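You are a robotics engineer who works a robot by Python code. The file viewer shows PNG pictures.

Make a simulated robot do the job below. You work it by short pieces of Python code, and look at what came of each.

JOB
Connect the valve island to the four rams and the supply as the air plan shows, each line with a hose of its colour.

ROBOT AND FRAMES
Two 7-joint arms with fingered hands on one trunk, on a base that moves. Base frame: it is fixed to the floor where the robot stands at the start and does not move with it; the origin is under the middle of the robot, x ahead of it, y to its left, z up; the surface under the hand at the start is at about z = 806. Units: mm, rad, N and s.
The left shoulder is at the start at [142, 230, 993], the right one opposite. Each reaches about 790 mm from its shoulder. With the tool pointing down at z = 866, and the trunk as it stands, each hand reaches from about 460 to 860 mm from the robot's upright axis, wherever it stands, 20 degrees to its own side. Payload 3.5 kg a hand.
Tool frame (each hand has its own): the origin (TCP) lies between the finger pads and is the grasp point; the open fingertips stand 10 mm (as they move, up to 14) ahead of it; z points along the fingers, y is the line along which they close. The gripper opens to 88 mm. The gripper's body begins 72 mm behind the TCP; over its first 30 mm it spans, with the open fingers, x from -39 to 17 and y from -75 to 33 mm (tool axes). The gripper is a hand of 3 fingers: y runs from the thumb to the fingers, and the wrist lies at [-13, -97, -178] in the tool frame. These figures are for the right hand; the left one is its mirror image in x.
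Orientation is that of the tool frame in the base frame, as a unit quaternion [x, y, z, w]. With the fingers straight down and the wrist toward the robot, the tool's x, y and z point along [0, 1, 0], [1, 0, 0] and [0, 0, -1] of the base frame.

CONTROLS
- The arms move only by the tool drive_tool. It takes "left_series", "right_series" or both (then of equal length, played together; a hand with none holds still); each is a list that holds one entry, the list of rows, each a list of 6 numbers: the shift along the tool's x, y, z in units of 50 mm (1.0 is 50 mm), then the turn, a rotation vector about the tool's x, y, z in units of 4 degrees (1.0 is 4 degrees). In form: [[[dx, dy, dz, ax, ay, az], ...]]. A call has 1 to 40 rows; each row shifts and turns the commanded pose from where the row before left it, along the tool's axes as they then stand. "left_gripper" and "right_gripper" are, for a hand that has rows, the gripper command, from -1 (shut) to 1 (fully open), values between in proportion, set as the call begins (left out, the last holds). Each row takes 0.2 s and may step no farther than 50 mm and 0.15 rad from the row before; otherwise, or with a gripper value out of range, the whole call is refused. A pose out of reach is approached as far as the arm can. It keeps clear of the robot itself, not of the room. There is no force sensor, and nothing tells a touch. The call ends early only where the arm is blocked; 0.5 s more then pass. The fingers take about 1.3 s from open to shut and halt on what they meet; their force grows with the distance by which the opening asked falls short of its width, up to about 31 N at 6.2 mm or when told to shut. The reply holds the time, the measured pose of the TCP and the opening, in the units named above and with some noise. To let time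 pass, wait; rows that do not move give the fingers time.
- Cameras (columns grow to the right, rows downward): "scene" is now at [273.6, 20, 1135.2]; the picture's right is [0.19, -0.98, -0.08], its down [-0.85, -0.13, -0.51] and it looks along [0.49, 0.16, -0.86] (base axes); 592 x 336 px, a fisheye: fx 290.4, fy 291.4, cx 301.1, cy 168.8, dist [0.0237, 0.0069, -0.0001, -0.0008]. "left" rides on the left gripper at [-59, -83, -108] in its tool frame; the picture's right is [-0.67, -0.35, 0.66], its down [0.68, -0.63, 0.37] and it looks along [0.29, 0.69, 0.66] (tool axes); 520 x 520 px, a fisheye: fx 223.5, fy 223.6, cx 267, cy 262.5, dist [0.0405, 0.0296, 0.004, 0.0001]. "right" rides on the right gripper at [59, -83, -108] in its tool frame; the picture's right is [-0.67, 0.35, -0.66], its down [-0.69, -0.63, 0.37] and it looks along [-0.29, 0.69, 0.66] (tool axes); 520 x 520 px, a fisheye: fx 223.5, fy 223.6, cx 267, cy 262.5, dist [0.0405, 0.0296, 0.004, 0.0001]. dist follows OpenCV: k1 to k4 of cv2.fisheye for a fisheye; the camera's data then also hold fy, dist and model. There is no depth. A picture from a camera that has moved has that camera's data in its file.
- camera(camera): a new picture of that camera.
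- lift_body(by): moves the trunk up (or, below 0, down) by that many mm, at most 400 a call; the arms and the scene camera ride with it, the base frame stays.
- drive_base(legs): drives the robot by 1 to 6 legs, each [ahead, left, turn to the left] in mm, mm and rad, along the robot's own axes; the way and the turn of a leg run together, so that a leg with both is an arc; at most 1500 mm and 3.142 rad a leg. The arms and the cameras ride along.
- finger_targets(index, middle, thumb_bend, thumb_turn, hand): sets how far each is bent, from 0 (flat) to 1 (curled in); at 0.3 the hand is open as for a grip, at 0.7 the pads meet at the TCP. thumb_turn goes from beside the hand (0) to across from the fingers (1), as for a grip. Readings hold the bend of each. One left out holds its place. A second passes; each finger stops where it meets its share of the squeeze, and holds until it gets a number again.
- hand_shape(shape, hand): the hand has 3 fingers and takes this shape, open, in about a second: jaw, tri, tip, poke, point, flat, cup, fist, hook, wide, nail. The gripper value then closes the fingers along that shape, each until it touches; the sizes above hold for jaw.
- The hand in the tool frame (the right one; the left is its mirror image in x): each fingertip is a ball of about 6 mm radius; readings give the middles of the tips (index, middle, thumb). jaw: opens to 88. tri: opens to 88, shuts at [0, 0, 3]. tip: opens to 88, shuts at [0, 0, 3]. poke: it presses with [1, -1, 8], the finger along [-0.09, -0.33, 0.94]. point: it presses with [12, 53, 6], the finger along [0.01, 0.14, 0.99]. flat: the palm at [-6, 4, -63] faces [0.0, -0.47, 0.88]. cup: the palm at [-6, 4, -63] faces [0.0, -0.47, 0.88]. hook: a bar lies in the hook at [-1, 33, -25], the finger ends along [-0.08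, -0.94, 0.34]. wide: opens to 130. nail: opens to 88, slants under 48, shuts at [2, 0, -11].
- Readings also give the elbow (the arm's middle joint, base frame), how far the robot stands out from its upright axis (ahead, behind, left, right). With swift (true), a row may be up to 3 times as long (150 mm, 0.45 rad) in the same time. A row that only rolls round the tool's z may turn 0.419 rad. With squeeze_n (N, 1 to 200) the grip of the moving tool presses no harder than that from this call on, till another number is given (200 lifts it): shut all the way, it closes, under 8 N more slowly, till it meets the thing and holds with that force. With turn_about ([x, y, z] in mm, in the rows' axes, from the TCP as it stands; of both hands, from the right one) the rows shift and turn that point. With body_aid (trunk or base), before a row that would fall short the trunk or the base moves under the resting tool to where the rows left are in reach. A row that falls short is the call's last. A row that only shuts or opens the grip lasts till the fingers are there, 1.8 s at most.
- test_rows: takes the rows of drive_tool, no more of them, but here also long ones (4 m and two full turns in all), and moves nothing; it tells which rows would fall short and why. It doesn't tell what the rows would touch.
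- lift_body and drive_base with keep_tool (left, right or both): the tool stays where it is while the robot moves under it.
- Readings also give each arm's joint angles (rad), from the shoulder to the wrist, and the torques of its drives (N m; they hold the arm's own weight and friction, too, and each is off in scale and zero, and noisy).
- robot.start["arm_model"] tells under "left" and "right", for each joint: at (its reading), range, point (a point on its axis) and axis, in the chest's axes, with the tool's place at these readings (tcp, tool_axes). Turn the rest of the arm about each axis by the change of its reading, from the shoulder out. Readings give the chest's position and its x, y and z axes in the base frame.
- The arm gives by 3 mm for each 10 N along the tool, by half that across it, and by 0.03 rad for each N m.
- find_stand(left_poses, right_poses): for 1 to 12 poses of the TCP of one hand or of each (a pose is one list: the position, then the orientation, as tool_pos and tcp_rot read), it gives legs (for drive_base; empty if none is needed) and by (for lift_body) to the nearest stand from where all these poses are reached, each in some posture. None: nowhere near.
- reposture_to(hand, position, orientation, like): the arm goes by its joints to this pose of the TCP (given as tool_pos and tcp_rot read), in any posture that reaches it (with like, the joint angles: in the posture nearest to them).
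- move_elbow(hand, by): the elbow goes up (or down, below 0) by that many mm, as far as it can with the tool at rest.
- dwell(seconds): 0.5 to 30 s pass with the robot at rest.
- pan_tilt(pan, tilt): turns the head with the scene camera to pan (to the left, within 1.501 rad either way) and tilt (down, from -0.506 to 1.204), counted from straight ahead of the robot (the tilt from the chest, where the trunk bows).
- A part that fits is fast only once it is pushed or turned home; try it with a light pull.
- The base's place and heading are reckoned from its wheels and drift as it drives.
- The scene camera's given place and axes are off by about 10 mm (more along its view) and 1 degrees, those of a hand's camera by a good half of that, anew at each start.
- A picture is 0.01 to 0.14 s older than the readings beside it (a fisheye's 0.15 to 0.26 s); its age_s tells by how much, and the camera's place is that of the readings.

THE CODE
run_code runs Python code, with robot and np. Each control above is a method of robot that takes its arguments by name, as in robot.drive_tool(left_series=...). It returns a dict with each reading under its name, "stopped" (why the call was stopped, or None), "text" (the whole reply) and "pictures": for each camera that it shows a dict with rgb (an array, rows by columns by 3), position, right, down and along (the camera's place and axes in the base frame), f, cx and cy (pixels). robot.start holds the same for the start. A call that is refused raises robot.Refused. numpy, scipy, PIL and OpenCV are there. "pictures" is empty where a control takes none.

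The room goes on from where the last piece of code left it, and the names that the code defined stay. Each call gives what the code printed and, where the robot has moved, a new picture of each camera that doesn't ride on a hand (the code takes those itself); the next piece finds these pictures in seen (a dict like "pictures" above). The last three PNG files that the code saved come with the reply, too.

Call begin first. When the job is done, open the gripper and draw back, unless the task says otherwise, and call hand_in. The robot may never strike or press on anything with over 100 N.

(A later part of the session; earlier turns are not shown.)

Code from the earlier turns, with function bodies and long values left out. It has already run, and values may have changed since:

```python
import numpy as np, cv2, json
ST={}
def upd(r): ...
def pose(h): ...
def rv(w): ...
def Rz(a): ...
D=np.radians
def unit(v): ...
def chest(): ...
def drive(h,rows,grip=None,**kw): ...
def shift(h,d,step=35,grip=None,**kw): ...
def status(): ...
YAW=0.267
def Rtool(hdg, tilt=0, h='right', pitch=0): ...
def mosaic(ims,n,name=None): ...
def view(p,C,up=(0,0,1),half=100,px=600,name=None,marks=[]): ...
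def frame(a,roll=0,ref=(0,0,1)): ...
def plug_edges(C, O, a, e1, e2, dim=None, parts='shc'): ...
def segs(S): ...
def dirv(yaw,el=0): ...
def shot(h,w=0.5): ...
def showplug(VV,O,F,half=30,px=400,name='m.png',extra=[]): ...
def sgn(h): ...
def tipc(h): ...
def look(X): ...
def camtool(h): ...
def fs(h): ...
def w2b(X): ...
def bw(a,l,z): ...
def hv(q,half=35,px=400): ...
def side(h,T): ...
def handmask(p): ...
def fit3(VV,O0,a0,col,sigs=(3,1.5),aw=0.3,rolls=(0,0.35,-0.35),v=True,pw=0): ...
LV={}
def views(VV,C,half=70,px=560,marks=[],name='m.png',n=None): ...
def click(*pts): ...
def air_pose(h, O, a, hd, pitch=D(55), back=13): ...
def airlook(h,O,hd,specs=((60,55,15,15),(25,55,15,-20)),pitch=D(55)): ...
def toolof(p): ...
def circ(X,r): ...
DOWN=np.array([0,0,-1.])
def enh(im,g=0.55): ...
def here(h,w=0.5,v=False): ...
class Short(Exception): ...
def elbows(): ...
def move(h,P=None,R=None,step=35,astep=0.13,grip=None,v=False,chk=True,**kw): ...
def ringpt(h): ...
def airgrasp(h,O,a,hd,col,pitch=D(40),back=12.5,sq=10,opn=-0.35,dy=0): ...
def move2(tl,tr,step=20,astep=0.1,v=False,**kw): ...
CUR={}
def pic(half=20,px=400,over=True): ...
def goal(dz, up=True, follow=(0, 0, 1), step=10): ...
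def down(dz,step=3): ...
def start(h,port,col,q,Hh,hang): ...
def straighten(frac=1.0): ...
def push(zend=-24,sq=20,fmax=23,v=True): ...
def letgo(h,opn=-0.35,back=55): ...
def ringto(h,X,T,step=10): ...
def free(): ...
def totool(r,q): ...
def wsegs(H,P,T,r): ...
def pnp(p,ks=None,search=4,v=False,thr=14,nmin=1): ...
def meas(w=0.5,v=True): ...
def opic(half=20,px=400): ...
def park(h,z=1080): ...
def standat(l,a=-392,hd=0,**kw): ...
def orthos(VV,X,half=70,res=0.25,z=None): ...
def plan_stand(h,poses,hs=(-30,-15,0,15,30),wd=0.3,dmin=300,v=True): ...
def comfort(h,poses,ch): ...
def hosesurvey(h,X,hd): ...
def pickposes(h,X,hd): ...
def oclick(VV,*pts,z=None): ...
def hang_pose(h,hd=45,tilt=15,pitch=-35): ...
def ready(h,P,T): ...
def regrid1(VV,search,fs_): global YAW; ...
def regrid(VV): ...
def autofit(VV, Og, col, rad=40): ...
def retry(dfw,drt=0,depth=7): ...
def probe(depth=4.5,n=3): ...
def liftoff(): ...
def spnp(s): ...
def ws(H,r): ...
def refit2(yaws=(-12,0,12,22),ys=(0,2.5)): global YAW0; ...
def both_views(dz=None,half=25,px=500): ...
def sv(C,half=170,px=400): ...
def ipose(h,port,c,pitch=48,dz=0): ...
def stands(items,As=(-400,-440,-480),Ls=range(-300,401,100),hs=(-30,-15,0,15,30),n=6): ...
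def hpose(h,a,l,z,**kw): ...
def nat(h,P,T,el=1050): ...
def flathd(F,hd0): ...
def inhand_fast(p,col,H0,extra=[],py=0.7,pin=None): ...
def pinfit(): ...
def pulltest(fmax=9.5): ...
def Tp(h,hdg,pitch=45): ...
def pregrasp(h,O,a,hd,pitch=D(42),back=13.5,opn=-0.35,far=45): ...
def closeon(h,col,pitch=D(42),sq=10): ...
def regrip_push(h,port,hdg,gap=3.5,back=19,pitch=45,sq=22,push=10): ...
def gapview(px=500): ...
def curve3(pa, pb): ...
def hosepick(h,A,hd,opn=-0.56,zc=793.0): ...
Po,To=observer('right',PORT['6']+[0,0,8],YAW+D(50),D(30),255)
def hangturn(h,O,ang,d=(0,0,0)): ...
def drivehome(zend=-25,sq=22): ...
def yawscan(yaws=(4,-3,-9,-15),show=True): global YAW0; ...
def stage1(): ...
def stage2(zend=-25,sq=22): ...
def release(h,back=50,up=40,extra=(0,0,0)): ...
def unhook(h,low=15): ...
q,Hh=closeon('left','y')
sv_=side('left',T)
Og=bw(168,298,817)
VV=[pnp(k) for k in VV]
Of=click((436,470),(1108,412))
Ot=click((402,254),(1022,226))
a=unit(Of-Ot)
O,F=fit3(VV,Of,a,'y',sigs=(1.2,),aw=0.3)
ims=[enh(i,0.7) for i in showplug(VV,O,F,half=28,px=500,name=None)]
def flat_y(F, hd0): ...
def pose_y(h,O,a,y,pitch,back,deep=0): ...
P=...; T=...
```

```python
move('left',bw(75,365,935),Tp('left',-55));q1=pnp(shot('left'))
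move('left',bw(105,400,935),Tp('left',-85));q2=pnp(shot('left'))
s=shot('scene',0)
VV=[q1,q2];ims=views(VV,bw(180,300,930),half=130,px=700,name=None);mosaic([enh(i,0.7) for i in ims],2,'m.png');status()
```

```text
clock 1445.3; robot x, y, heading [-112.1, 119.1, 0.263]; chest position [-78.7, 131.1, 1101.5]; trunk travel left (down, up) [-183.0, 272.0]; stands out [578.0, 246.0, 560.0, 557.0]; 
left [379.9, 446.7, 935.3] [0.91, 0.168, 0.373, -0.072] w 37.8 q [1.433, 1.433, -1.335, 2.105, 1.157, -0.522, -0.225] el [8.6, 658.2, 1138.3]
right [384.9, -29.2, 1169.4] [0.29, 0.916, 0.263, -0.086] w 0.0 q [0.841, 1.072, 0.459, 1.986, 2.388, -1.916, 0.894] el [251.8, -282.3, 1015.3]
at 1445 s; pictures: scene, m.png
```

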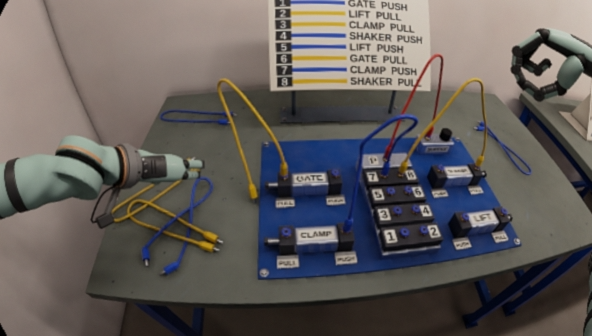

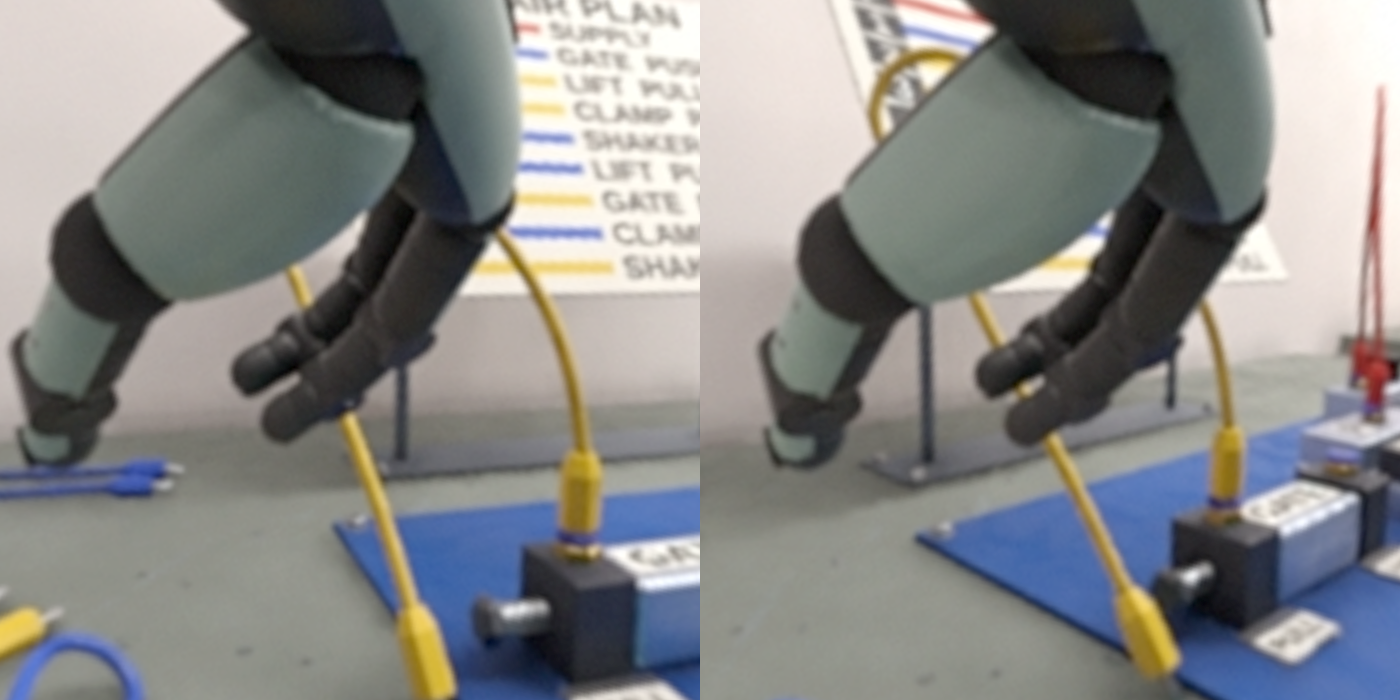

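```python
L=curve3([(412,603),(385,520),(350,425),(305,300),(292,268)],[(1128,590),(1090,512),(1050,440),(1020,385),(990,325),(972,292)])
cl=np.r_[0,np.cumsum(np.linalg.norm(np.diff(L,axis=0),axis=1))];print(cl)
G=np.array([np.interp(100,cl,L[:,i]) for i in range(3)]);a=unit(L[2]-L[4]);print(w2b(G),G[2],Rz(-YAW)@a)
for pit in (10,25):
  for hdg in (70,85,100,115):
    P1,T1=air_pose('right',G,a,YAW+D(hdg),D(pit),back=0);c,Q=comfort('right',[(P1,T1)],chest())
    cam_=P1+T1@camtool('right')[0];wr=P1+T1@[-13,-97,-178]
    print(pit,hdg,'%.2f'%c,'cam',w2b(cam_)[:2],'%.0f'%cam_[2],'wrist',w2b(wr)[:2],'%.0f'%wr[2])
```

```text
[154. 284.] z 841 e 0.1
[168. 290.] z 867 e 0.0
[187. 298.] z 900 e 0.1
[212. 310.] z 947 e 0.0
[204. 317.] z 955 e 5.1
[  0.   30.5  68.7 123.4 136.9]
[200.9 304.7   0. ] 926.7045604226886 [-0.3 -0.3 -0.9]
10 70 0.00 cam [ 56.2 248.2] 944 wrist [ 26.6 291.4] 1035
10 85 0.00 cam [ 76.5 213. ] 950 wrist [ 45.9 241.3] 1046
10 100 0.00 cam [103.5 184.9] 951 wrist [ 75.9 198.9] 1051
10 115 0.03 cam [134.6 164.8] 948 wrist [113.2 166. ] 1051
25 70 0.11 cam [ 58.7 260.5] 974 wrist [ 55.3 299.2] 1072
25 85 0.03 cam [ 78.7 223.6] 981 wrist [ 75.2 253.5] 1081
25 100 0.08 cam [106.  193.7] 982 wrist [104.6 215.4] 1085
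25 115 0.33 cam [137.8 171.9] 980 wrist [140.3 186.4] 1084
at 1445 s; pictures: none, as the robot has not moved
```

```python
a=unit(L[2]-L[3])
move('left',bw(130,470,950),Tp('left',-100))
upd(robot.hand_shape(shape='tri',hand='right'))
P,T=air_pose('right',G,a,YAW+D(70),D(20),back=0)
move('right',bw(-40,150,1190),Rtool(YAW+D(55),D(35),'right',D(-10)),step=45)
move('right',P-130*T[:,2]+[0,0,40],T,step=40,grip=-0.1);move('right',P-55*T[:,2],T,step=25)
move('right',P+3*T[:,2],T,step=12)
VV=[pnp(shot('left')),shot('right',0)]
ims=views(VV,G,half=50,px=500,name=None,marks=[circ(G,4)]);mosaic([enh(i,0.7) for i in ims],2,'m.png');status()
```

```text
clock 1456.0; robot x, y, heading [-112.1, 119.1, 0.263]; chest position [-79.6, 131.4, 1104.1]; trunk travel left (down, up) [-183.0, 272.0]; stands out [676.0, 246.0, 576.0, 304.0]; 
left [384.8, 522.1, 948.7] [0.921, 0.046, 0.386, -0.016] w 37.8 q [1.288, 1.504, -1.183, 1.787, 2.473, -0.632, -1.693] el [-19.7, 664.9, 1138.8]
right [498.0, 380.3, 924.0] [-0.099, 0.904, -0.142, 0.392] w 40.1 q [1.525, 0.183, -0.932, 1.117, 1.042, -1.414, -0.199] el [301.7, 48.3, 1042.5]
at 1456 s; pictures: scene, m.png
```

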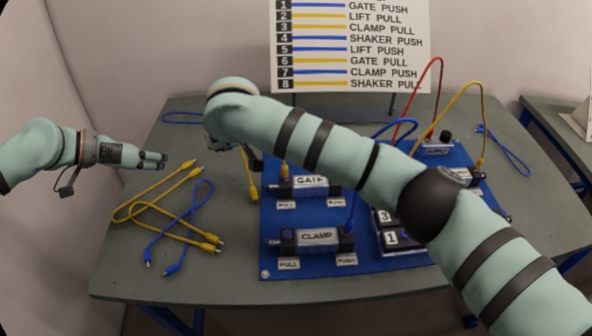

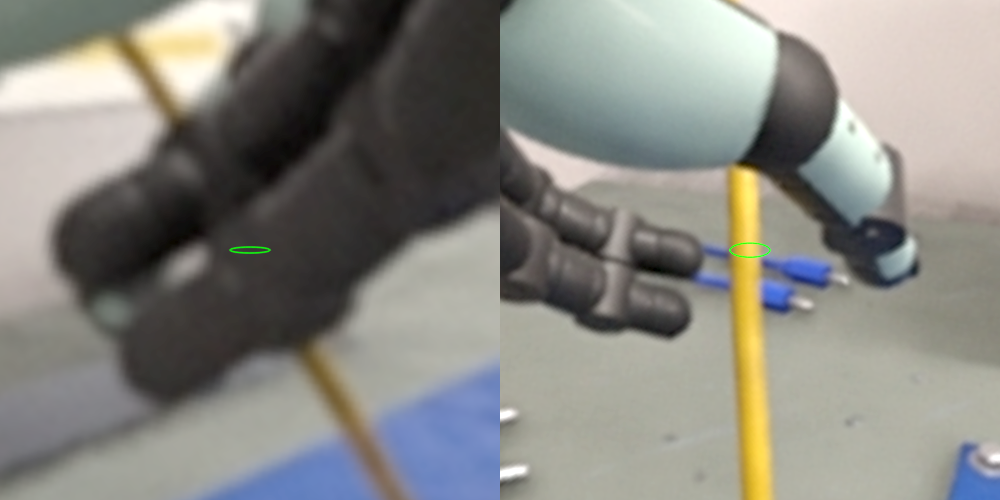

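```python
drive('right',[[0]*6],-1,squeeze_n=15);fs('right')
def pinchto(h,X,hdg,pit=20,a=DOWN,step=15):
    P,T=air_pose(h,X,a,YAW+D(hdg),D(pit),back=0);move(h,P,T,step=step,astep=0.06)
pinchto('right',bw(195,295,1000),78,a=unit(a+2*DOWN))
pinchto('right',bw(190,275,1160),95)
fs('right');ims=[hv(shot('right'),45),sv(bw(170,250,1000),200)]
move('left',bw(-20,480,1020),Tp('left',-80,50))
mosaic(ims,2,'m.png');status()
```

```text
right w 0.1 [0.67, 0.7, 0.7, 1.0] [[9.2, 4.5, 4.3], [-7.2, 3.0, 4.5], [0.4, -10.3, 4.2]]
right w 0.1 [0.68, 0.72, 0.7, 1.0] [[10.2, 1.6, 4.5], [-9.2, -1.5, 1.5], [2.4, -6.9, 3.6]]
clock 1465.4; robot x, y, heading [-112.1, 119.1, 0.263]; chest position [-80.1, 131.0, 1103.9]; trunk travel left (down, up) [-183.0, 272.0]; stands out [657.0, 246.0, 597.0, 355.0]; 
left [235.6, 487.2, 1021.1] [0.916, 0.209, 0.333, -0.077] w 37.8 q [1.487, 2.042, -1.215, 2.484, 1.815, -0.553, -0.559] el [-160.6, 645.1, 1212.6]
right [493.9, 348.2, 1161.1] [-0.145, 0.805, 0.103, 0.566] w 0.1 q [1.593, 0.572, -0.737, 1.592, 1.124, -1.075, -0.487] el [337.5, -53.1, 1103.5]
at 1465 s; pictures: scene, m.png
```

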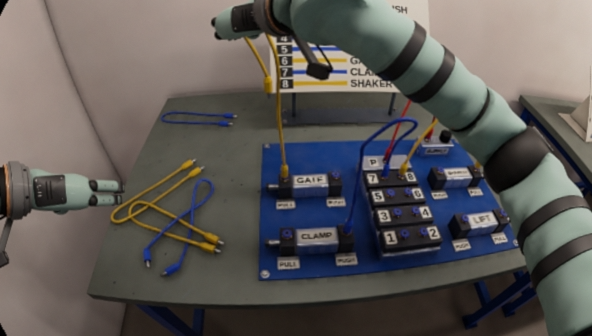

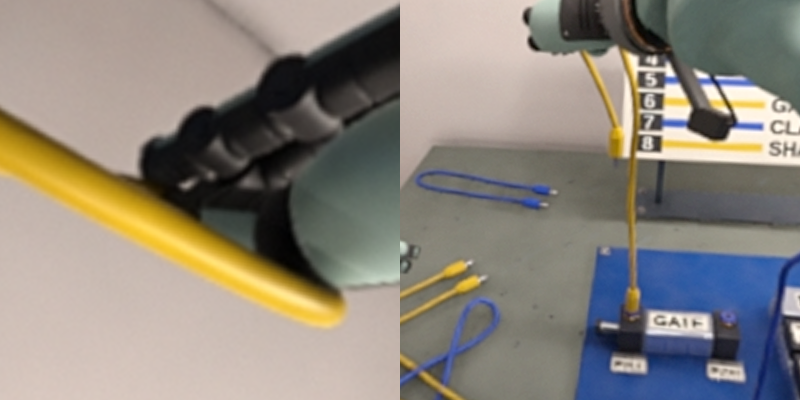

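```python
pinchto('right',bw(150,285,1085),88)
def ap(h,a_,l_,z,hdg,pit=50):return air_pose(h,bw(a_,l_,z),DOWN,YAW+D(hdg),D(pit),back=12)
C=stands([('right',[air_pose('right',bw(115,280,1075),DOWN,YAW+D(85),D(20),back=0)]),('left',[ap('left',110,260,945,-80)]),('left',[ap('left',125,100,1085,-70),ap('left',110,-80,1085,-62),ap('left',100,-40,860,-62)]),('right',[(Po,To)])],As=(-440,-480,-520),Ls=(-50,0,50,100,150),hs=(-10,0,10),n=6)
```

```text
(np.float64(0.843032557794019), -480, 50, 0, [0.16, 0.04, 0.2, 0.45])
(np.float64(1.003595234211613), -480, 0, 10, [0.07, 0.0, 0.38, 0.52])
(np.float64(1.1326728242430142), -440, 50, 0, [0.14, 0.24, 0.15, 0.61])
(np.float64(1.1519126116333105), -480, 0, 0, [0.79, 0.01, 0.02, 0.33])
(np.float64(1.176226303212481), -440, 0, 10, [0.07, 0.02, 0.25, 0.8])
(np.float64(1.2454520512395688), -520, 50, 0, [0.33, 0.0, 0.48, 0.44])
at 1467 s; pictures: scene
```

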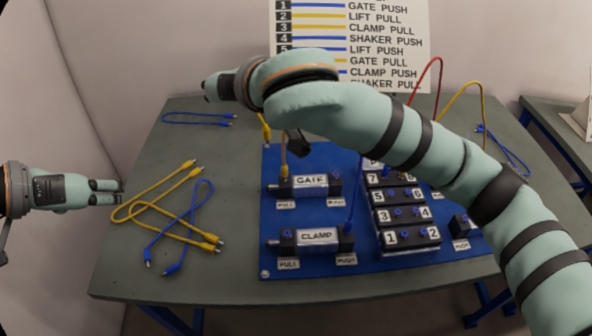

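```python
pinchto('right',bw(120,290,1078),85)
move('left',bw(20,440,990),Tp('left',-85,48))
standat(40,a=-480,hd=0,keep_tool='both')
look(bw(100,120,950))
upd(robot.dwell(seconds=3))
q1=shot('left',0);move('left',bw(20,370,975),Tp('left',-62,48));q2=shot('left');r=shot('right',0)
VV=[q1,q2];regrid(VV);VV=[pnp(k) for k in VV]+[r]
ims=views(VV,bw(120,270,980),half=110,px=600,name=None);mosaic([enh(i,0.7) for i in ims],3,'m.png');status()
```

```text
base [-84.6, -56.1, 0.273] want [-85.31, -58.45, 0.27]
regrid: too few
regrid: too few
clock 1480.2; robot x, y, heading [-84.6, -56.0, 0.273]; chest position [-54.3, -48.1, 1103.9]; trunk travel left (down, up) [-183.0, 272.0]; stands out [612.0, 253.0, 601.0, 312.0]; 
left [306.8, 394.9, 974.7] [0.868, 0.345, 0.332, -0.131] w 37.8 q [1.204, 1.897, -1.115, 2.295, 1.206, -0.55, -0.009] el [-103.4, 480.8, 1191.9]
right [422.8, 344.6, 1078.2] [-0.078, 0.816, 0.054, 0.57] w 0.1 q [1.714, -0.016, -0.923, 1.178, 0.581, -1.203, -0.002] el [293.1, -63.4, 1082.6]
at 1480 s; pictures: scene, m.png
```

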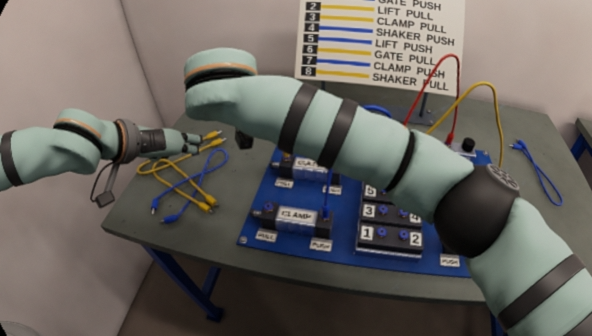

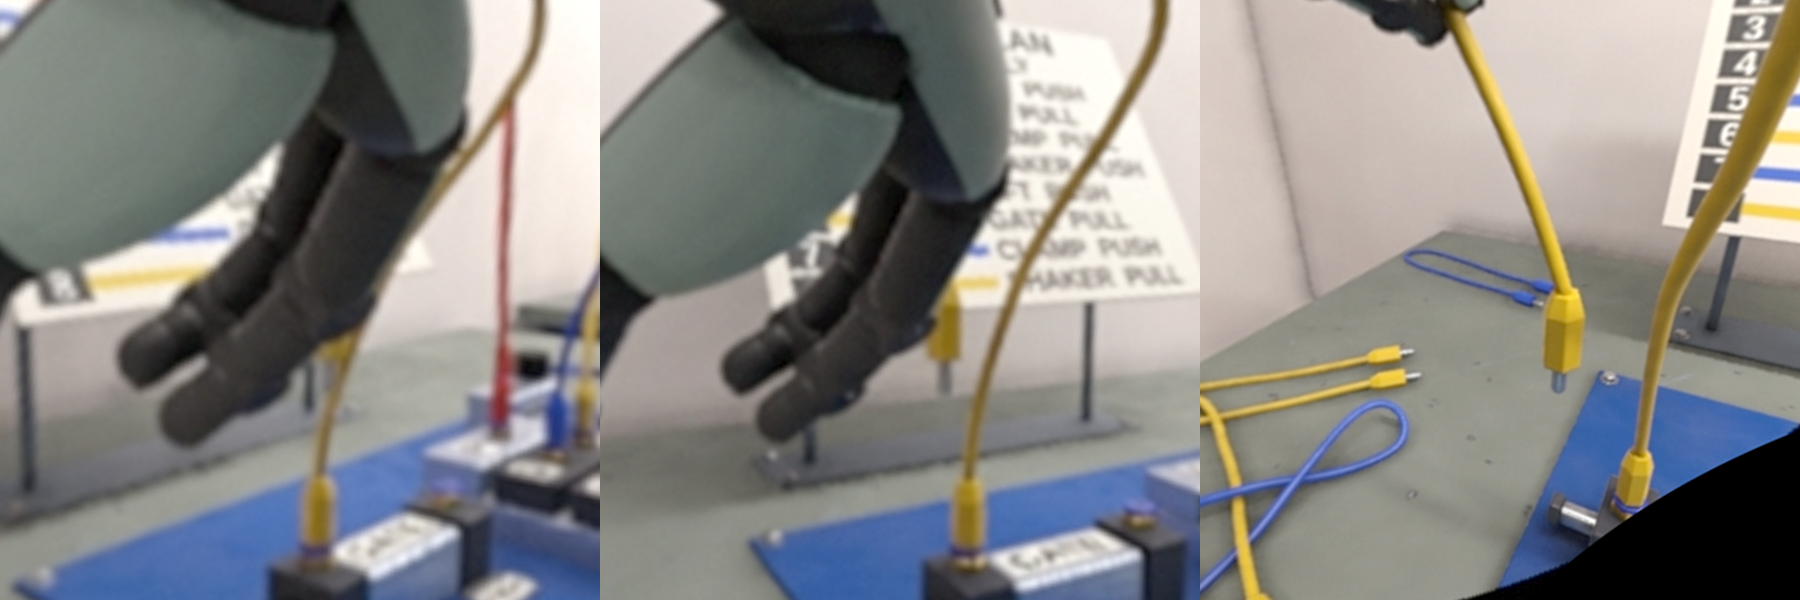

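```python
O=click((945,358),(1561,366));print(w2b(O),O[2])
LV0=dict(LV);LV[0]=LV0[1];LV[1]=LV0[2]
Lg=curve3([(372,470),(385,380),(420,280),(470,190),(520,110)],[(1641-600,452),(1650-600,380),(1672-600,290),(1715-600,200),(1765-600,90),(1795-600,0)])
```

```text
click [441.3 304.7 954.7] [0.6 0.9]
[125.4 246.6   0. ] 954.7361912158293
[157. 213.] z 895 e 0.3
[145. 215.] z 939 e 0.0
[123. 213.] z 985 e 0.3
[100. 209.] z 1020 e 0.1
[ 79. 204.] z 1047 e 0.1
at 1480 s; pictures: none, as the robot has not moved
```

```python
move('left',bw(10,420,975),Tp('left',-75,48))
P,T=pose('right');move('right',P+30*dirv(YAW+np.pi/2)+[0,0,10],rv(D(16)*dirv(YAW))@T,step=8,astep=0.05)
upd(robot.dwell(seconds=5))
Og=bw(125,305,958)
VV=airlook('left',Og,YAW+D(-90),specs=((95,25,0,-12),(80,30,0,18)),pitch=D(45));r=shot('right',0)
VV=VV+[r]
ims=views(VV,Og+[0,0,20],half=90,px=600,name=None);mosaic([enh(i,0.7) for i in ims],3,'m.png');status()
```

```text
clock 1491.7; robot x, y, heading [-84.6, -56.0, 0.273]; chest position [-53.1, -47.3, 1101.8]; trunk travel left (down, up) [-183.0, 272.0]; stands out [611.0, 253.0, 570.0, 312.0]; 
left [374.4, 290.5, 974.0] [0.884, 0.266, 0.37, -0.106] w 37.8 q [1.571, 1.548, -1.395, 2.274, 1.005, -0.724, 0.234] el [1.0, 480.3, 1169.5]
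right [415.6, 372.1, 1088.1] [-0.009, 0.824, 0.166, 0.541] w 0.1 q [1.77, -0.012, -1.033, 1.127, 0.408, -1.0, 0.342] el [294.1, -56.3, 1093.3]
at 1492 s; pictures: scene, m.png
```

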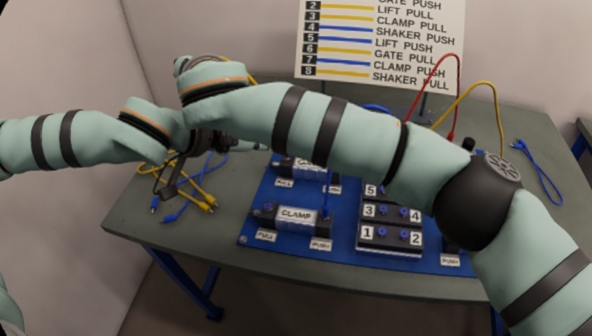

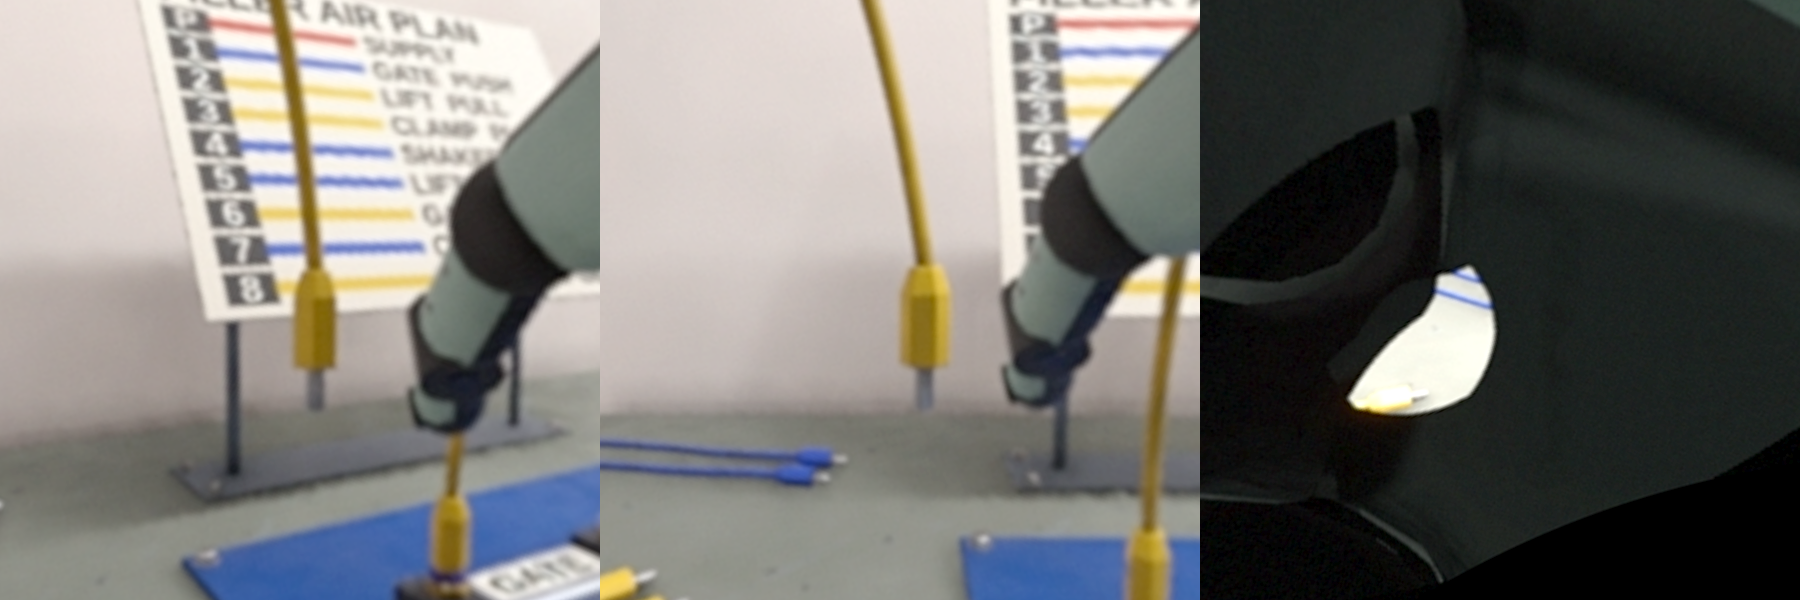

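```python
CAPS=[((-3,0,-60),(-8,-45,-115),33),((-8,-45,-115),(-13,-97,-178),38),((59,-83,-108),(59,-83,-108),20),((59,-83,-108),(20,-85,-150),8),((0,20,3),(0,46,-35),16),((0,46,-35),(0,28,-70),20),((0,-20,3),(0,-42,-25),9),((0,-42,-25),(0,-42,-70),17)]
def handpts(h,P,T,el=None):
    s=np.array([sgn(h),1,1]);X=[];R=[]
    for a_,b_,r in CAPS:
        for f in np.linspace(0,1,5):X.append(P+T@((np.array(a_)*(1-f)+np.array(b_)*f)*s));R.append(r)
    if el is not None:
        w=P+T@(np.array([-13,-97,-178])*s)
        for f in np.linspace(0,1,10):X.append(w*(1-f)+np.array(el)*f);R.append(45)
    return np.array(X),np.array(R,float)
def elb(h):return np.array(ST[h+'_elbow'],float)
def handgap(pl=None,pr=None):
    A,ra=handpts('left',*(pl or pose('left')),elb('left'));B,rb=handpts('right',*(pr or pose('right')),elb('right'))
    Dm=np.linalg.norm(A[:,None]-B[None],axis=2)-ra[:,None]-rb[None];i,j=np.unravel_index(Dm.argmin(),Dm.shape);return round(Dm.min()),i//5,j//5
print([k for k in ST if 'elbow' in k]);print('now',handgap())
V2=VV[:2];O=click((315,366),(925,364));O,F=fit3(V2,O,DOWN,'y',sigs=(1.5,),aw=1.0);print(w2b(O),O[2]);hd=flathd(F,YAW+D(-95))
P,T=air_pose('left',Og,DOWN,YAW+D(-102),D(45));P=P+95*side('left',T)+25*unit(T[:,1]*[1,1,0]);print('back',handgap((P,T)))
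move('left',P+[0,0,-15],T,step=15)
for hdg in (-70,-85,-100,-115,-130):
    P,T=pose_y('left',O,F[0],dirv(YAW+D(hdg)),D(42),14);print(hdg,handgap((P,T)),handgap((P+35*side('left',T),T)))
```

```text
['left_elbow', 'right_elbow']
now (-39, np.int64(0), np.int64(2))
click [431.3 354.3 956.8] [0.5 0.6]
fit3 [431.2 354.5 957.5] a [0.02, 0.01, -1.0] score 22.3
[129.2 297.3   0. ] 957.507400507136
flat heading -122
back (7, np.int64(5), np.int64(2))
-70 (-10, np.int64(1), np.int64(0)) (-13, np.int64(1), np.int64(2))
-85 (-6, np.int64(1), np.int64(0)) (9, np.int64(1), np.int64(0))
-100 (-1, np.int64(1), np.int64(0)) (14, np.int64(1), np.int64(0))
-115 (0, np.int64(1), np.int64(5)) (20, np.int64(1), np.int64(5))
-130 (2, np.int64(1), np.int64(5)) (18, np.int64(1), np.int64(5))
at 1493 s; pictures: scene
```

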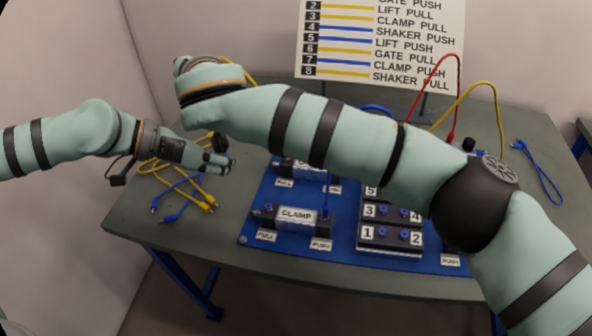

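```python
def pregrasp(h,O,a,hd,pitch=D(42),back=13.5,opn=-0.35,far=45,deep=-1.5,up=8):
    if ST[h+'_shape']!='tri':upd(robot.hand_shape(shape='tri',hand=h))
    Pg,Tg=pose_y(h,O,a,dirv(hd),pitch,back,deep);sv_=side(h,Tg)
    k='pl' if h=='left' else 'pr';g=[handgap(**{k:(Pg+d*sv_+[0,0,z],Tg)})[0] for d,z in((far,up),(0,0))];print('hand gap',g)
    if min(g)<3:raise Short('hands too near')
    move(h,Pg+far*sv_+[0,0,up],Tg,grip=opn);move(h,Pg+18*sv_,Tg,step=12)
    q,P=here(h);shift(h,Pg-P,step=8)
    q,P=here(h)
    if np.linalg.norm(Pg-P)>1.0:shift(h,Pg-P);q,P=here(h)
    print('grasp err',P-Pg,'n',q['npnp'])
    return enh(view(q,O-8*a,half=25,px=400,marks=segs(plug_edges(q['position'],O,*frame(a,0,(1,0,0))))),0.7)
# fresh pictures from the left side, where the hands are apart
V3=[]
for hdg,ds in((-105,85),(-135,70)):
    P,T=air_pose('left',O,DOWN,YAW+D(hdg),D(33));P=P+ds*side('left',T)+22*unit(T[:,1]*[1,1,0]);print(handgap((P,T)))
    if handgap((P,T))[0]>3:move('left',P,T,step=20);k=shot('left');k['mask']=handmask(k);V3.append(k)
O,F=fit3(V3+V2[:1],O,DOWN,'y',sigs=(1.5,),aw=1.0);hd=flathd(F,YAW+D(-115))
ims=[enh(i,0.7) for i in showplug(V3,O,F,name=None)]
ims+=[pregrasp('left',O,F[0],hd,pitch=D(33),back=14,far=40,up=0)]
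mosaic(ims,3,'m.png');status()
```

```text
(14, np.int64(5), np.int64(2))
(51, np.int64(5), np.int64(2))
fit3 [426.8 355.3 958.6] a [0.02, 0.01, -1.0] score 23.7
flat heading -122
hand gap [43, 22]
grasp err [ 0.3  0.4 -0.1] n 1
clock 1500.3; robot x, y, heading [-84.6, -56.0, 0.273]; chest position [-53.2, -46.2, 1103.6]; trunk travel left (down, up) [-183.0, 272.0]; stands out [624.0, 253.0, 547.0, 312.0]; 
left [422.6, 356.5, 974.2] [0.866, -0.125, 0.481, 0.062] w 29.8 q [0.852, 1.08, -0.288, 1.464, 2.506, -1.44, -1.815] el [31.6, 466.8, 1009.1]
right [415.4, 373.6, 1088.9] [0.001, 0.823, 0.165, 0.544] w 0.1 q [1.766, -0.026, -1.033, 1.115, 0.382, -1.009, 0.365] el [292.1, -56.3, 1090.7]
at 1500 s; pictures: scene, m.png
```

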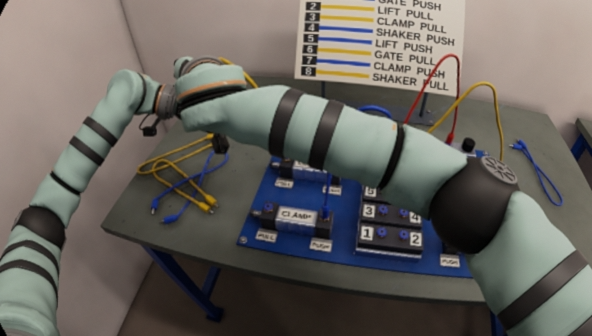

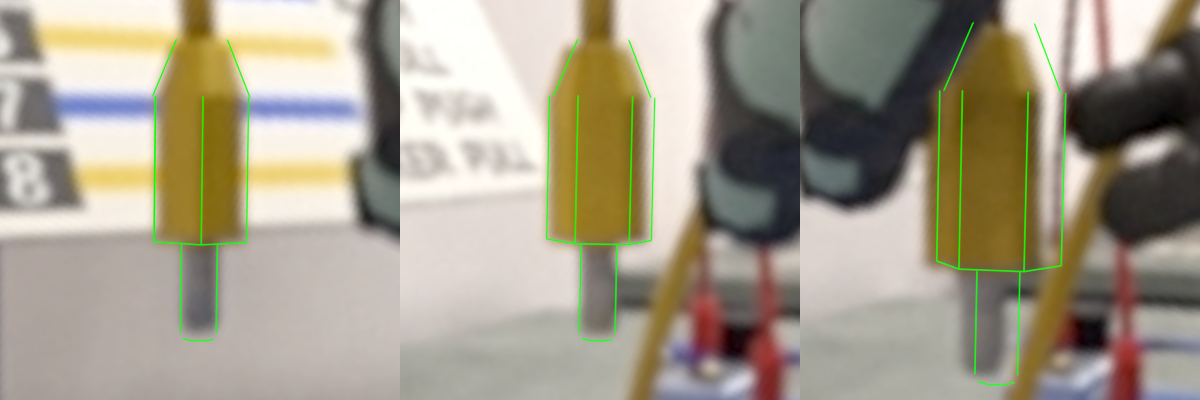

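```python
k=shot('left');k['mask']=handmask(k);r=shot('right',0)
O1,F=fit3(V3+[k],O,DOWN,'y',sigs=(1.2,),aw=1.0);print(O1-O);O=O1
ims=[enh(i,0.7) for i in showplug(V3+[k,r],O,F,name=None,half=25)]
mosaic(ims,4,'m.png')
Pg,Tg=pose_y('left',O,F[0],dirv(hd),D(33),14,-1.5);print(Pg-toolof(k)[0])
```

```text
fit3 [429.8 353.2 958.2] a [-0.01, 0.02, -1.0] score 24.2
[ 3.  -2.1 -0.4]
[ 3.8 -2.5 -0.3]
at 1501 s; pictures: scene, m.png
```

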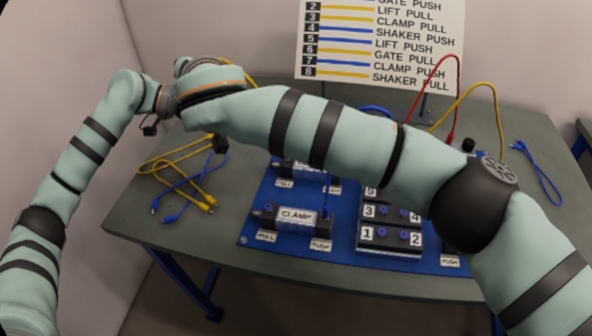

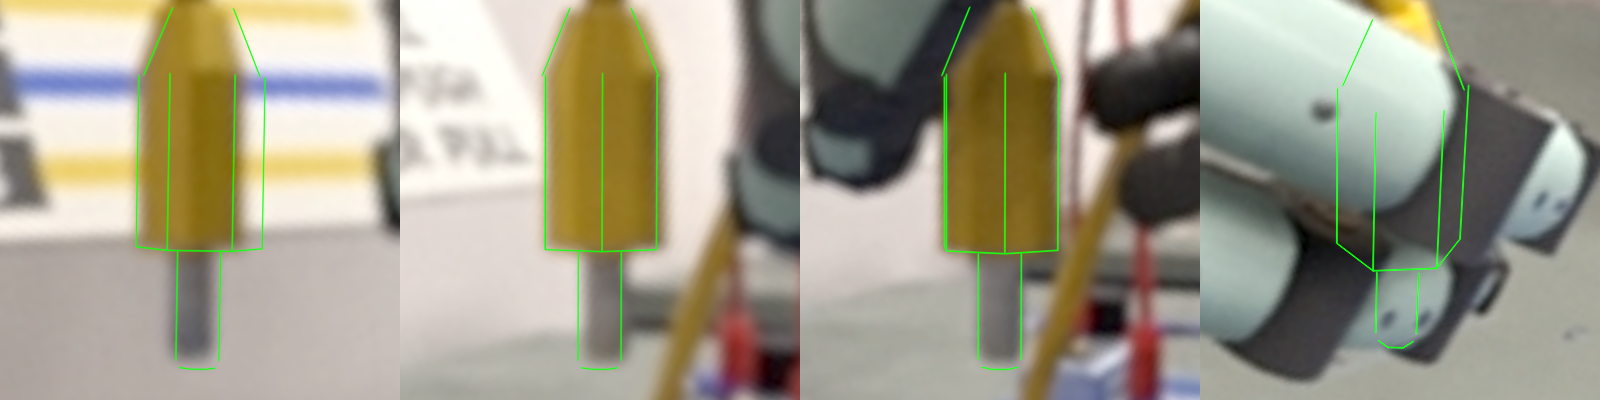

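```python
shift('left',0.9*(Pg-toolof(k)[0]));k=shot('left');print(Pg-toolof(k)[0])
ims=[enh(view(k,O-8*F[0],half=25,px=400,marks=segs(plug_edges(k['position'],O,*F))),0.7)]
q,Hh=closeon('left','y',pitch=D(33));ims+=[enh(Hh['im'],0.7)]
mosaic(ims,2,'m.png')
```

```text
[ 0.8 -0.2 -0.3]
left w 9.6 [0.67, 0.67, 0.63, 1.0] [[-7.9, 9.7, 4.5], [6.2, 8.5, 2.4], [-0.6, -12.1, 2.2]]
inhand along 11.3 up -1.0 y 0.2 pitch 45.6 yaw 2.9 roll -51 score 22.3 tip [-20.7  -1.7  21.1] w 9.7
at 1504 s; pictures: scene, m.png
```

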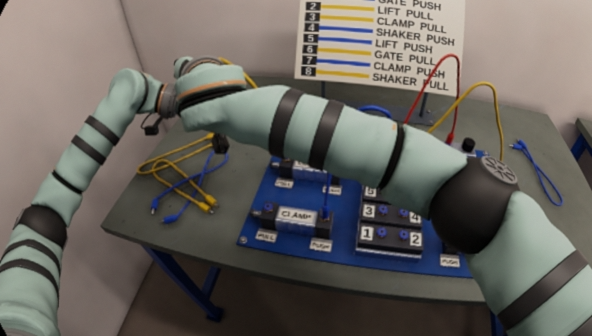

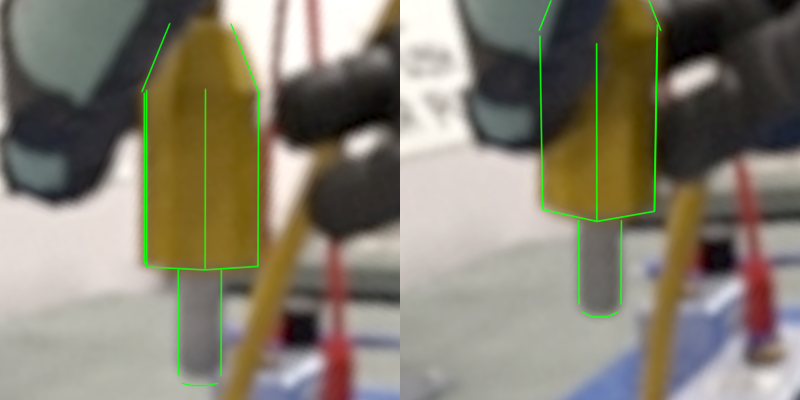

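```python
start('left','6','y',q,Hh,None);YAW0=D(0)
drive('right',[[0]*6],0.25);P,T=pose('right');b=-unit(T[:,2]*[1,1,0]);print(Rz(-YAW)@b,handgap(pr=(P+45*b+[0,0,5],T)),handgap(pr=(P+100*b+[0,0,15],T)))
move('right',P+45*b+[0,0,5],T,step=12);r1=shot('right',0);move('right',P+100*b+[0,0,15],T,step=18)
r=shot('right');fs('left')
ims=[enh(view(k,bw(120,260,1030),half=130,px=500),0.7) for k in(r1,r)];mosaic(ims,2,'m.png')
```

```text
[-1. -0.  0.] (19, np.int64(1), np.int64(4)) (38, np.int64(1), np.int64(4))
left w 10.0 [0.68, 0.68, 0.63, 1.0] [[-7.5, 8.5, 2.4], [6.2, 8.5, 2.4], [0.1, -12.6, 1.9]]
at 1508 s; pictures: scene, m.png
```

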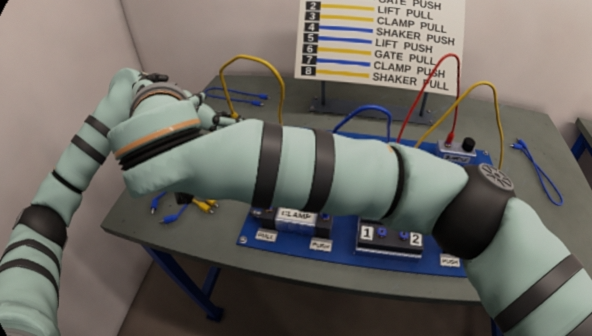

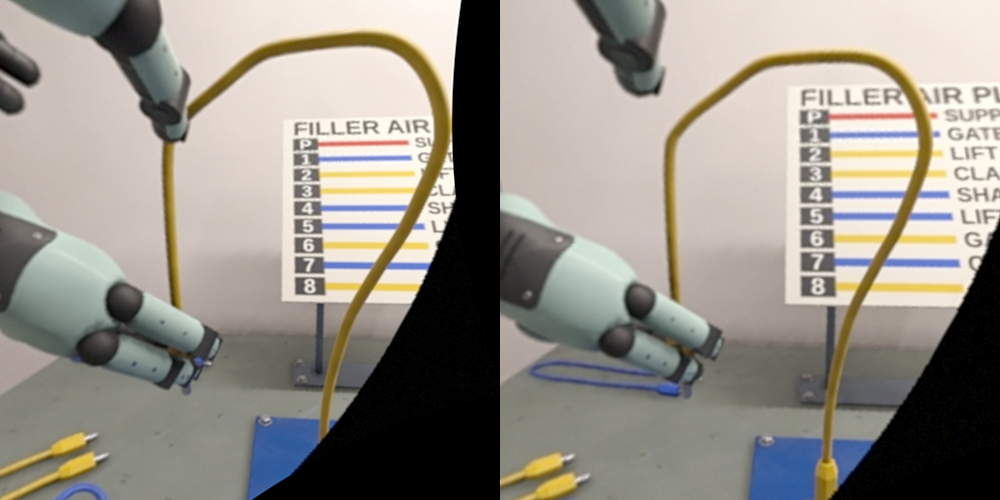

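```python
move('right',bw(0,180,1185),Rtool(YAW+D(60),D(35),'right',D(-15)),step=48,astep=0.14)
move('right',bw(0,-150,1150),Rtool(YAW+D(45),D(25),'right',D(-25)),step=48,grip=-1)
move('right',Po+[0,0,50]-90*dirv(YAW+D(70)),To,step=48)
def carry(h,a_,l_,z,hdg,step=22,pit=46):
    P,T=ap(h,a_,l_,z,hdg,pit);g=handgap(**{('pl' if h=='left' else 'pr'):(P,T)})[0]
    if g<5:raise Short('hands too near %d'%g)
    move(h,P,T,step=step,astep=0.1)
carry('left',100,275,1050,-98);carry('left',100,170,1092,-78);fs('left')
carry('left',115,30,1095,-66);ims=[sv(bw(110,60,1000),250,500)];fs('left')
mosaic(ims,1,'m.png');status()
```

```text
LOW ELBOW right [231.5, -400.0, 886.1]
LOW ELBOW right [228.7, -402.0, 888.4]
LOW ELBOW right [228.7, -402.0, 888.4]
left w 8.4 [0.68, 0.67, 0.64, 1.0] [[-6.8, 7.5, 3.3], [7.9, 8.9, 2.6], [1.2, -13.4, 2.5]]
LOW ELBOW right [228.7, -402.0, 888.4]
left w 8.1 [0.68, 0.67, 0.64, 1.0] [[-7.1, 8.0, 3.2], [7.2, 9.0, 4.1], [-0.6, -12.6, 2.8]]
clock 1521.5; robot x, y, heading [-84.6, -56.1, 0.273]; chest position [-51.7, -51.6, 1102.9]; trunk travel left (down, up) [-183.0, 272.0]; stands out [615.0, 253.0, 360.0, 490.0]; 
left [489.7, 90.9, 1111.3] [0.872, 0.316, 0.353, -0.127] w 8.1 q [1.805, 0.696, -1.005, 1.714, 1.405, -1.581, 0.483] el [203.6, 333.3, 1164.2]
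right [526.6, -198.9, 1051.3] [0.248, 0.881, 0.347, 0.202] w 0.1 q [0.555, 0.648, 0.464, 2.005, 1.73, -1.388, -0.152] el [228.7, -402.0, 888.4]
at 1521 s; pictures: scene, m.png
```

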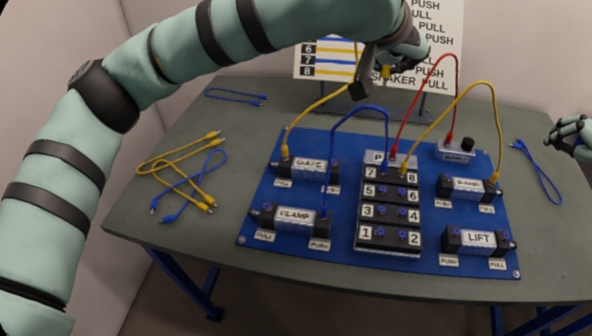

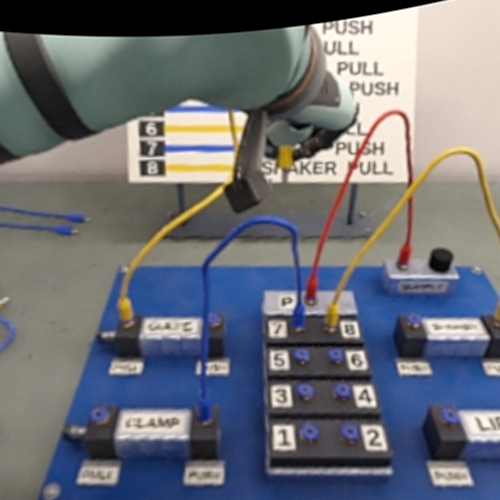

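```python
carry('left',110,-62,1055,-60);fs('left')
carry('left',105,-66,950,-60);fs('left')
print(handgap(pr=(Po,To)))
move('right',Po,To)
carry('left',100,-50,905,-60)
VV=[shot('left'),shot('right',0)];regrid(VV)
meas(0);CUR['obs']=True;meas(0);refit2(yaws=(-12,0,10),ys=(0,))
ims=both_views(30,40,500)+[sv(bw(110,60,1000),250,500)];mosaic(ims,3,'m.png');status()
```

```text
LOW ELBOW right [228.7, -402.0, 888.4]
left w 9.4 [0.68, 0.67, 0.64, 1.0] [[-7.1, 8.0, 3.2], [7.0, 8.8, 2.6], [-0.5, -13.1, 1.4]]
LOW ELBOW right [228.7, -402.0, 888.4]
left w 8.0 [0.67, 0.67, 0.64, 1.0] [[-8.4, 7.9, 4.7], [7.0, 8.8, 2.6], [-0.5, -13.1, 1.4]]
(13, np.int64(5), np.int64(4))
LOW ELBOW right [223.9, -328.5, 853.8]
LOW ELBOW right [225.5, -328.0, 854.5]
regrid [-0.9 -0.3 -0.4] 13 res 0.46
regrid [-0.  -0.1 -0.8] 12 res 0.38
t1530 n8 along 11.7 up -0.2 pitch 35 yaw -0 sc 26 | lean fw -9 rt 6 | tip fw -4.8 rt 13.7 z 28.5
t1530 n8 along 11.6 up -0.5 pitch 33 yaw -1 sc 59 | lean fw -11 rt 6 | tip fw -5.5 rt 13.9 z 28.7
along 11.7 up -0.6 y 0.4 pitch 33 yaw -1 sc 59.0
along 11.5 up -0.0 y 0.3 pitch 34 yaw -1 sc 58.2
along 11.6 up -0.5 y 0.3 pitch 33 yaw -1 sc 57.9
clock 1535.2; robot x, y, heading [-84.6, -56.0, 0.273]; chest position [-52.1, -49.7, 1102.4]; trunk travel left (down, up) [-183.0, 272.0]; stands out [601.0, 253.0, 305.0, 406.0]; 
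left [497.5, 9.1, 919.8] [0.852, 0.363, 0.347, -0.147] w 8.4 q [1.623, 0.365, -1.306, 1.592, 0.944, -1.539, 0.853] el [232.8, 256.7, 1073.0]
right [532.9, -105.7, 1001.8] [0.249, 0.882, 0.347, 0.202] w 0.1 q [0.59, 0.405, 0.267, 2.021, 1.405, -1.292, -0.197] el [225.5, -328.0, 854.5]
at 1535 s; pictures: scene, m.png
```

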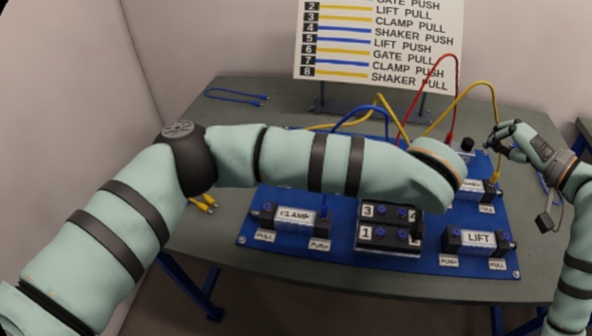

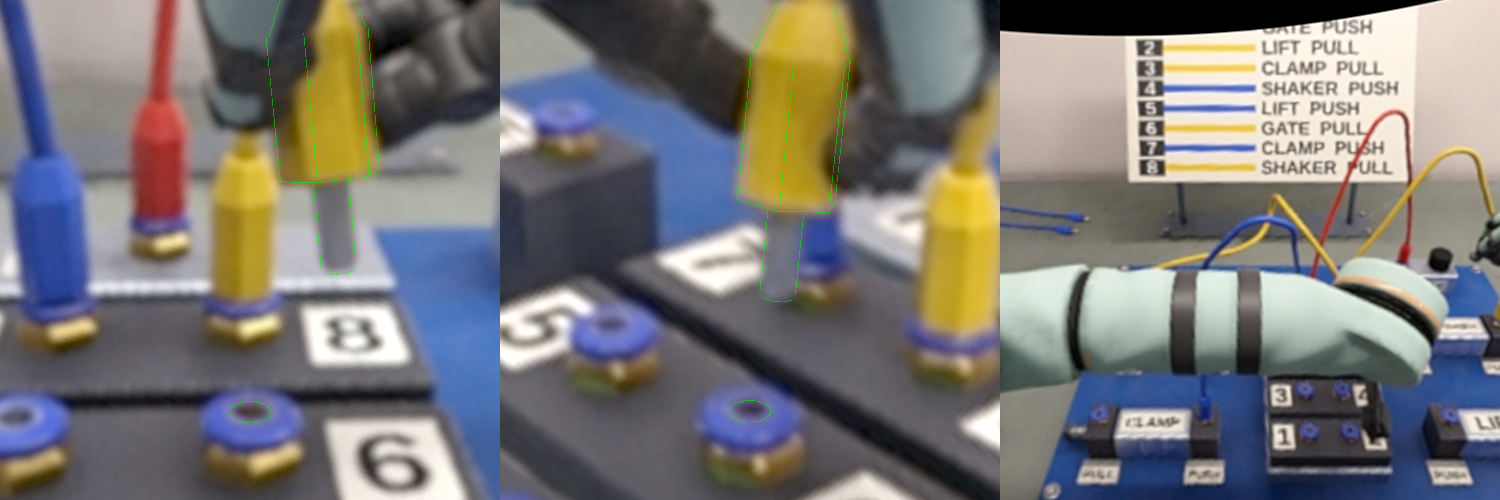

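```python
goal(16);meas();CUR['far']=False;print(handgap())
goal(4);meas();ims=both_views(10,22,400)
_=probe(n=1);pinfit();ims+=both_views(10,22,400)
mosaic(ims,4,'m.png');P,T=pose('left');X=P+T@camtool('left')[0];print('cam',w2b(X),X[2])
```

```text
LOW ELBOW right [225.5, -328.0, 854.5]
t1539 n5 along 11.5 up 0.6 pitch 38 yaw -4 sc 39 | lean fw 3 rt -5 | tip fw 0.9 rt -2.5 z 16.1
(72, np.int64(5), np.int64(4))
LOW ELBOW right [225.0, -330.8, 855.9]
t1542 n5 along 11.6 up 1.3 pitch 43 yaw -1 sc 42 | lean fw 5 rt -1 | tip fw 2.2 rt 0.2 z 3.7
LOW ELBOW right [225.5, -332.5, 855.0]
t1544 n3 along 11.7 up 2.3 pitch 45 yaw -0 sc 49 | lean fw 2 rt -0 | tip fw 0.5 rt 0.0 z 3.5
t1548 n6 along 11.2 up 1.3 pitch 46 yaw -1 sc 45 | lean fw 2 rt -2 | tip fw 0.6 rt -0.5 z -3.6
probe: hand z -3.3 F [-1.2 -0.2 -2.7]
pin: along 11.2 up 1.4 y -0.9 pitch 45 yaw -1 sc 45 | lean fw 2 rt -2 | face z 11.4
cam [-48.1 -21.5   0. ] 910.2263893433924
at 1548 s; pictures: scene, m.png
```

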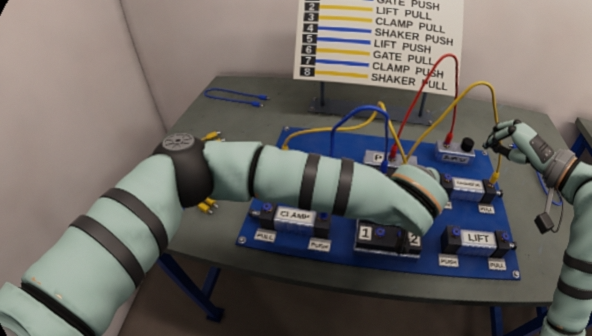

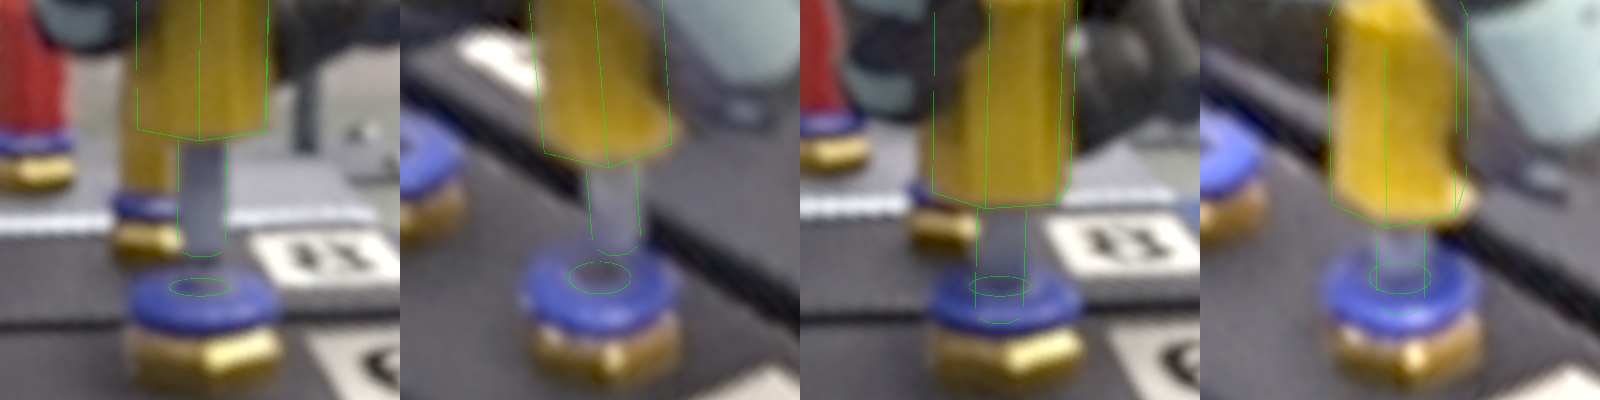

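```python
ims,lean=stage1()
if lean>5:straighten()
ims=stage2(-25);_=pulltest(10);ims+=gapview(400);fs('left');mosaic(ims,4,'m.png')
```

```text
pin: along 10.6 up 2.3 y -0.4 pitch 48 yaw -1 sc 41 | lean fw 4 rt -3 | face z 6.4
hz -9.4 F [-2.3  0.7 -6.5]
home: z -19.1 F [ -0.6   0.8 -21.5]
left w 6.6 [0.67, 0.71, 0.65, 1.0] [[-3.5, 9.0, 2.9], [12.7, 5.1, 2.3], [4.8, -10.8, 1.5]]
 pull z -16.9 Fz -7.6; pull z -16.2 Fz -3.5; pull z -16.8 Fz 3.3; pull z -15.2 Fz 6.6; pull z -14.8 Fz 11.6;pin: along 10.8 up 2.9 y -0.5 pitch 52 yaw -2 sc 42 | lean fw 5 rt -6 | face z 1.9
left w 7.4 [0.66, 0.71, 0.64, 1.0] [[-1.3, 10.3, 2.5], [11.5, 3.7, 1.9], [5.2, -9.7, 1.1]]
at 1563 s; pictures: scene, m.png
```

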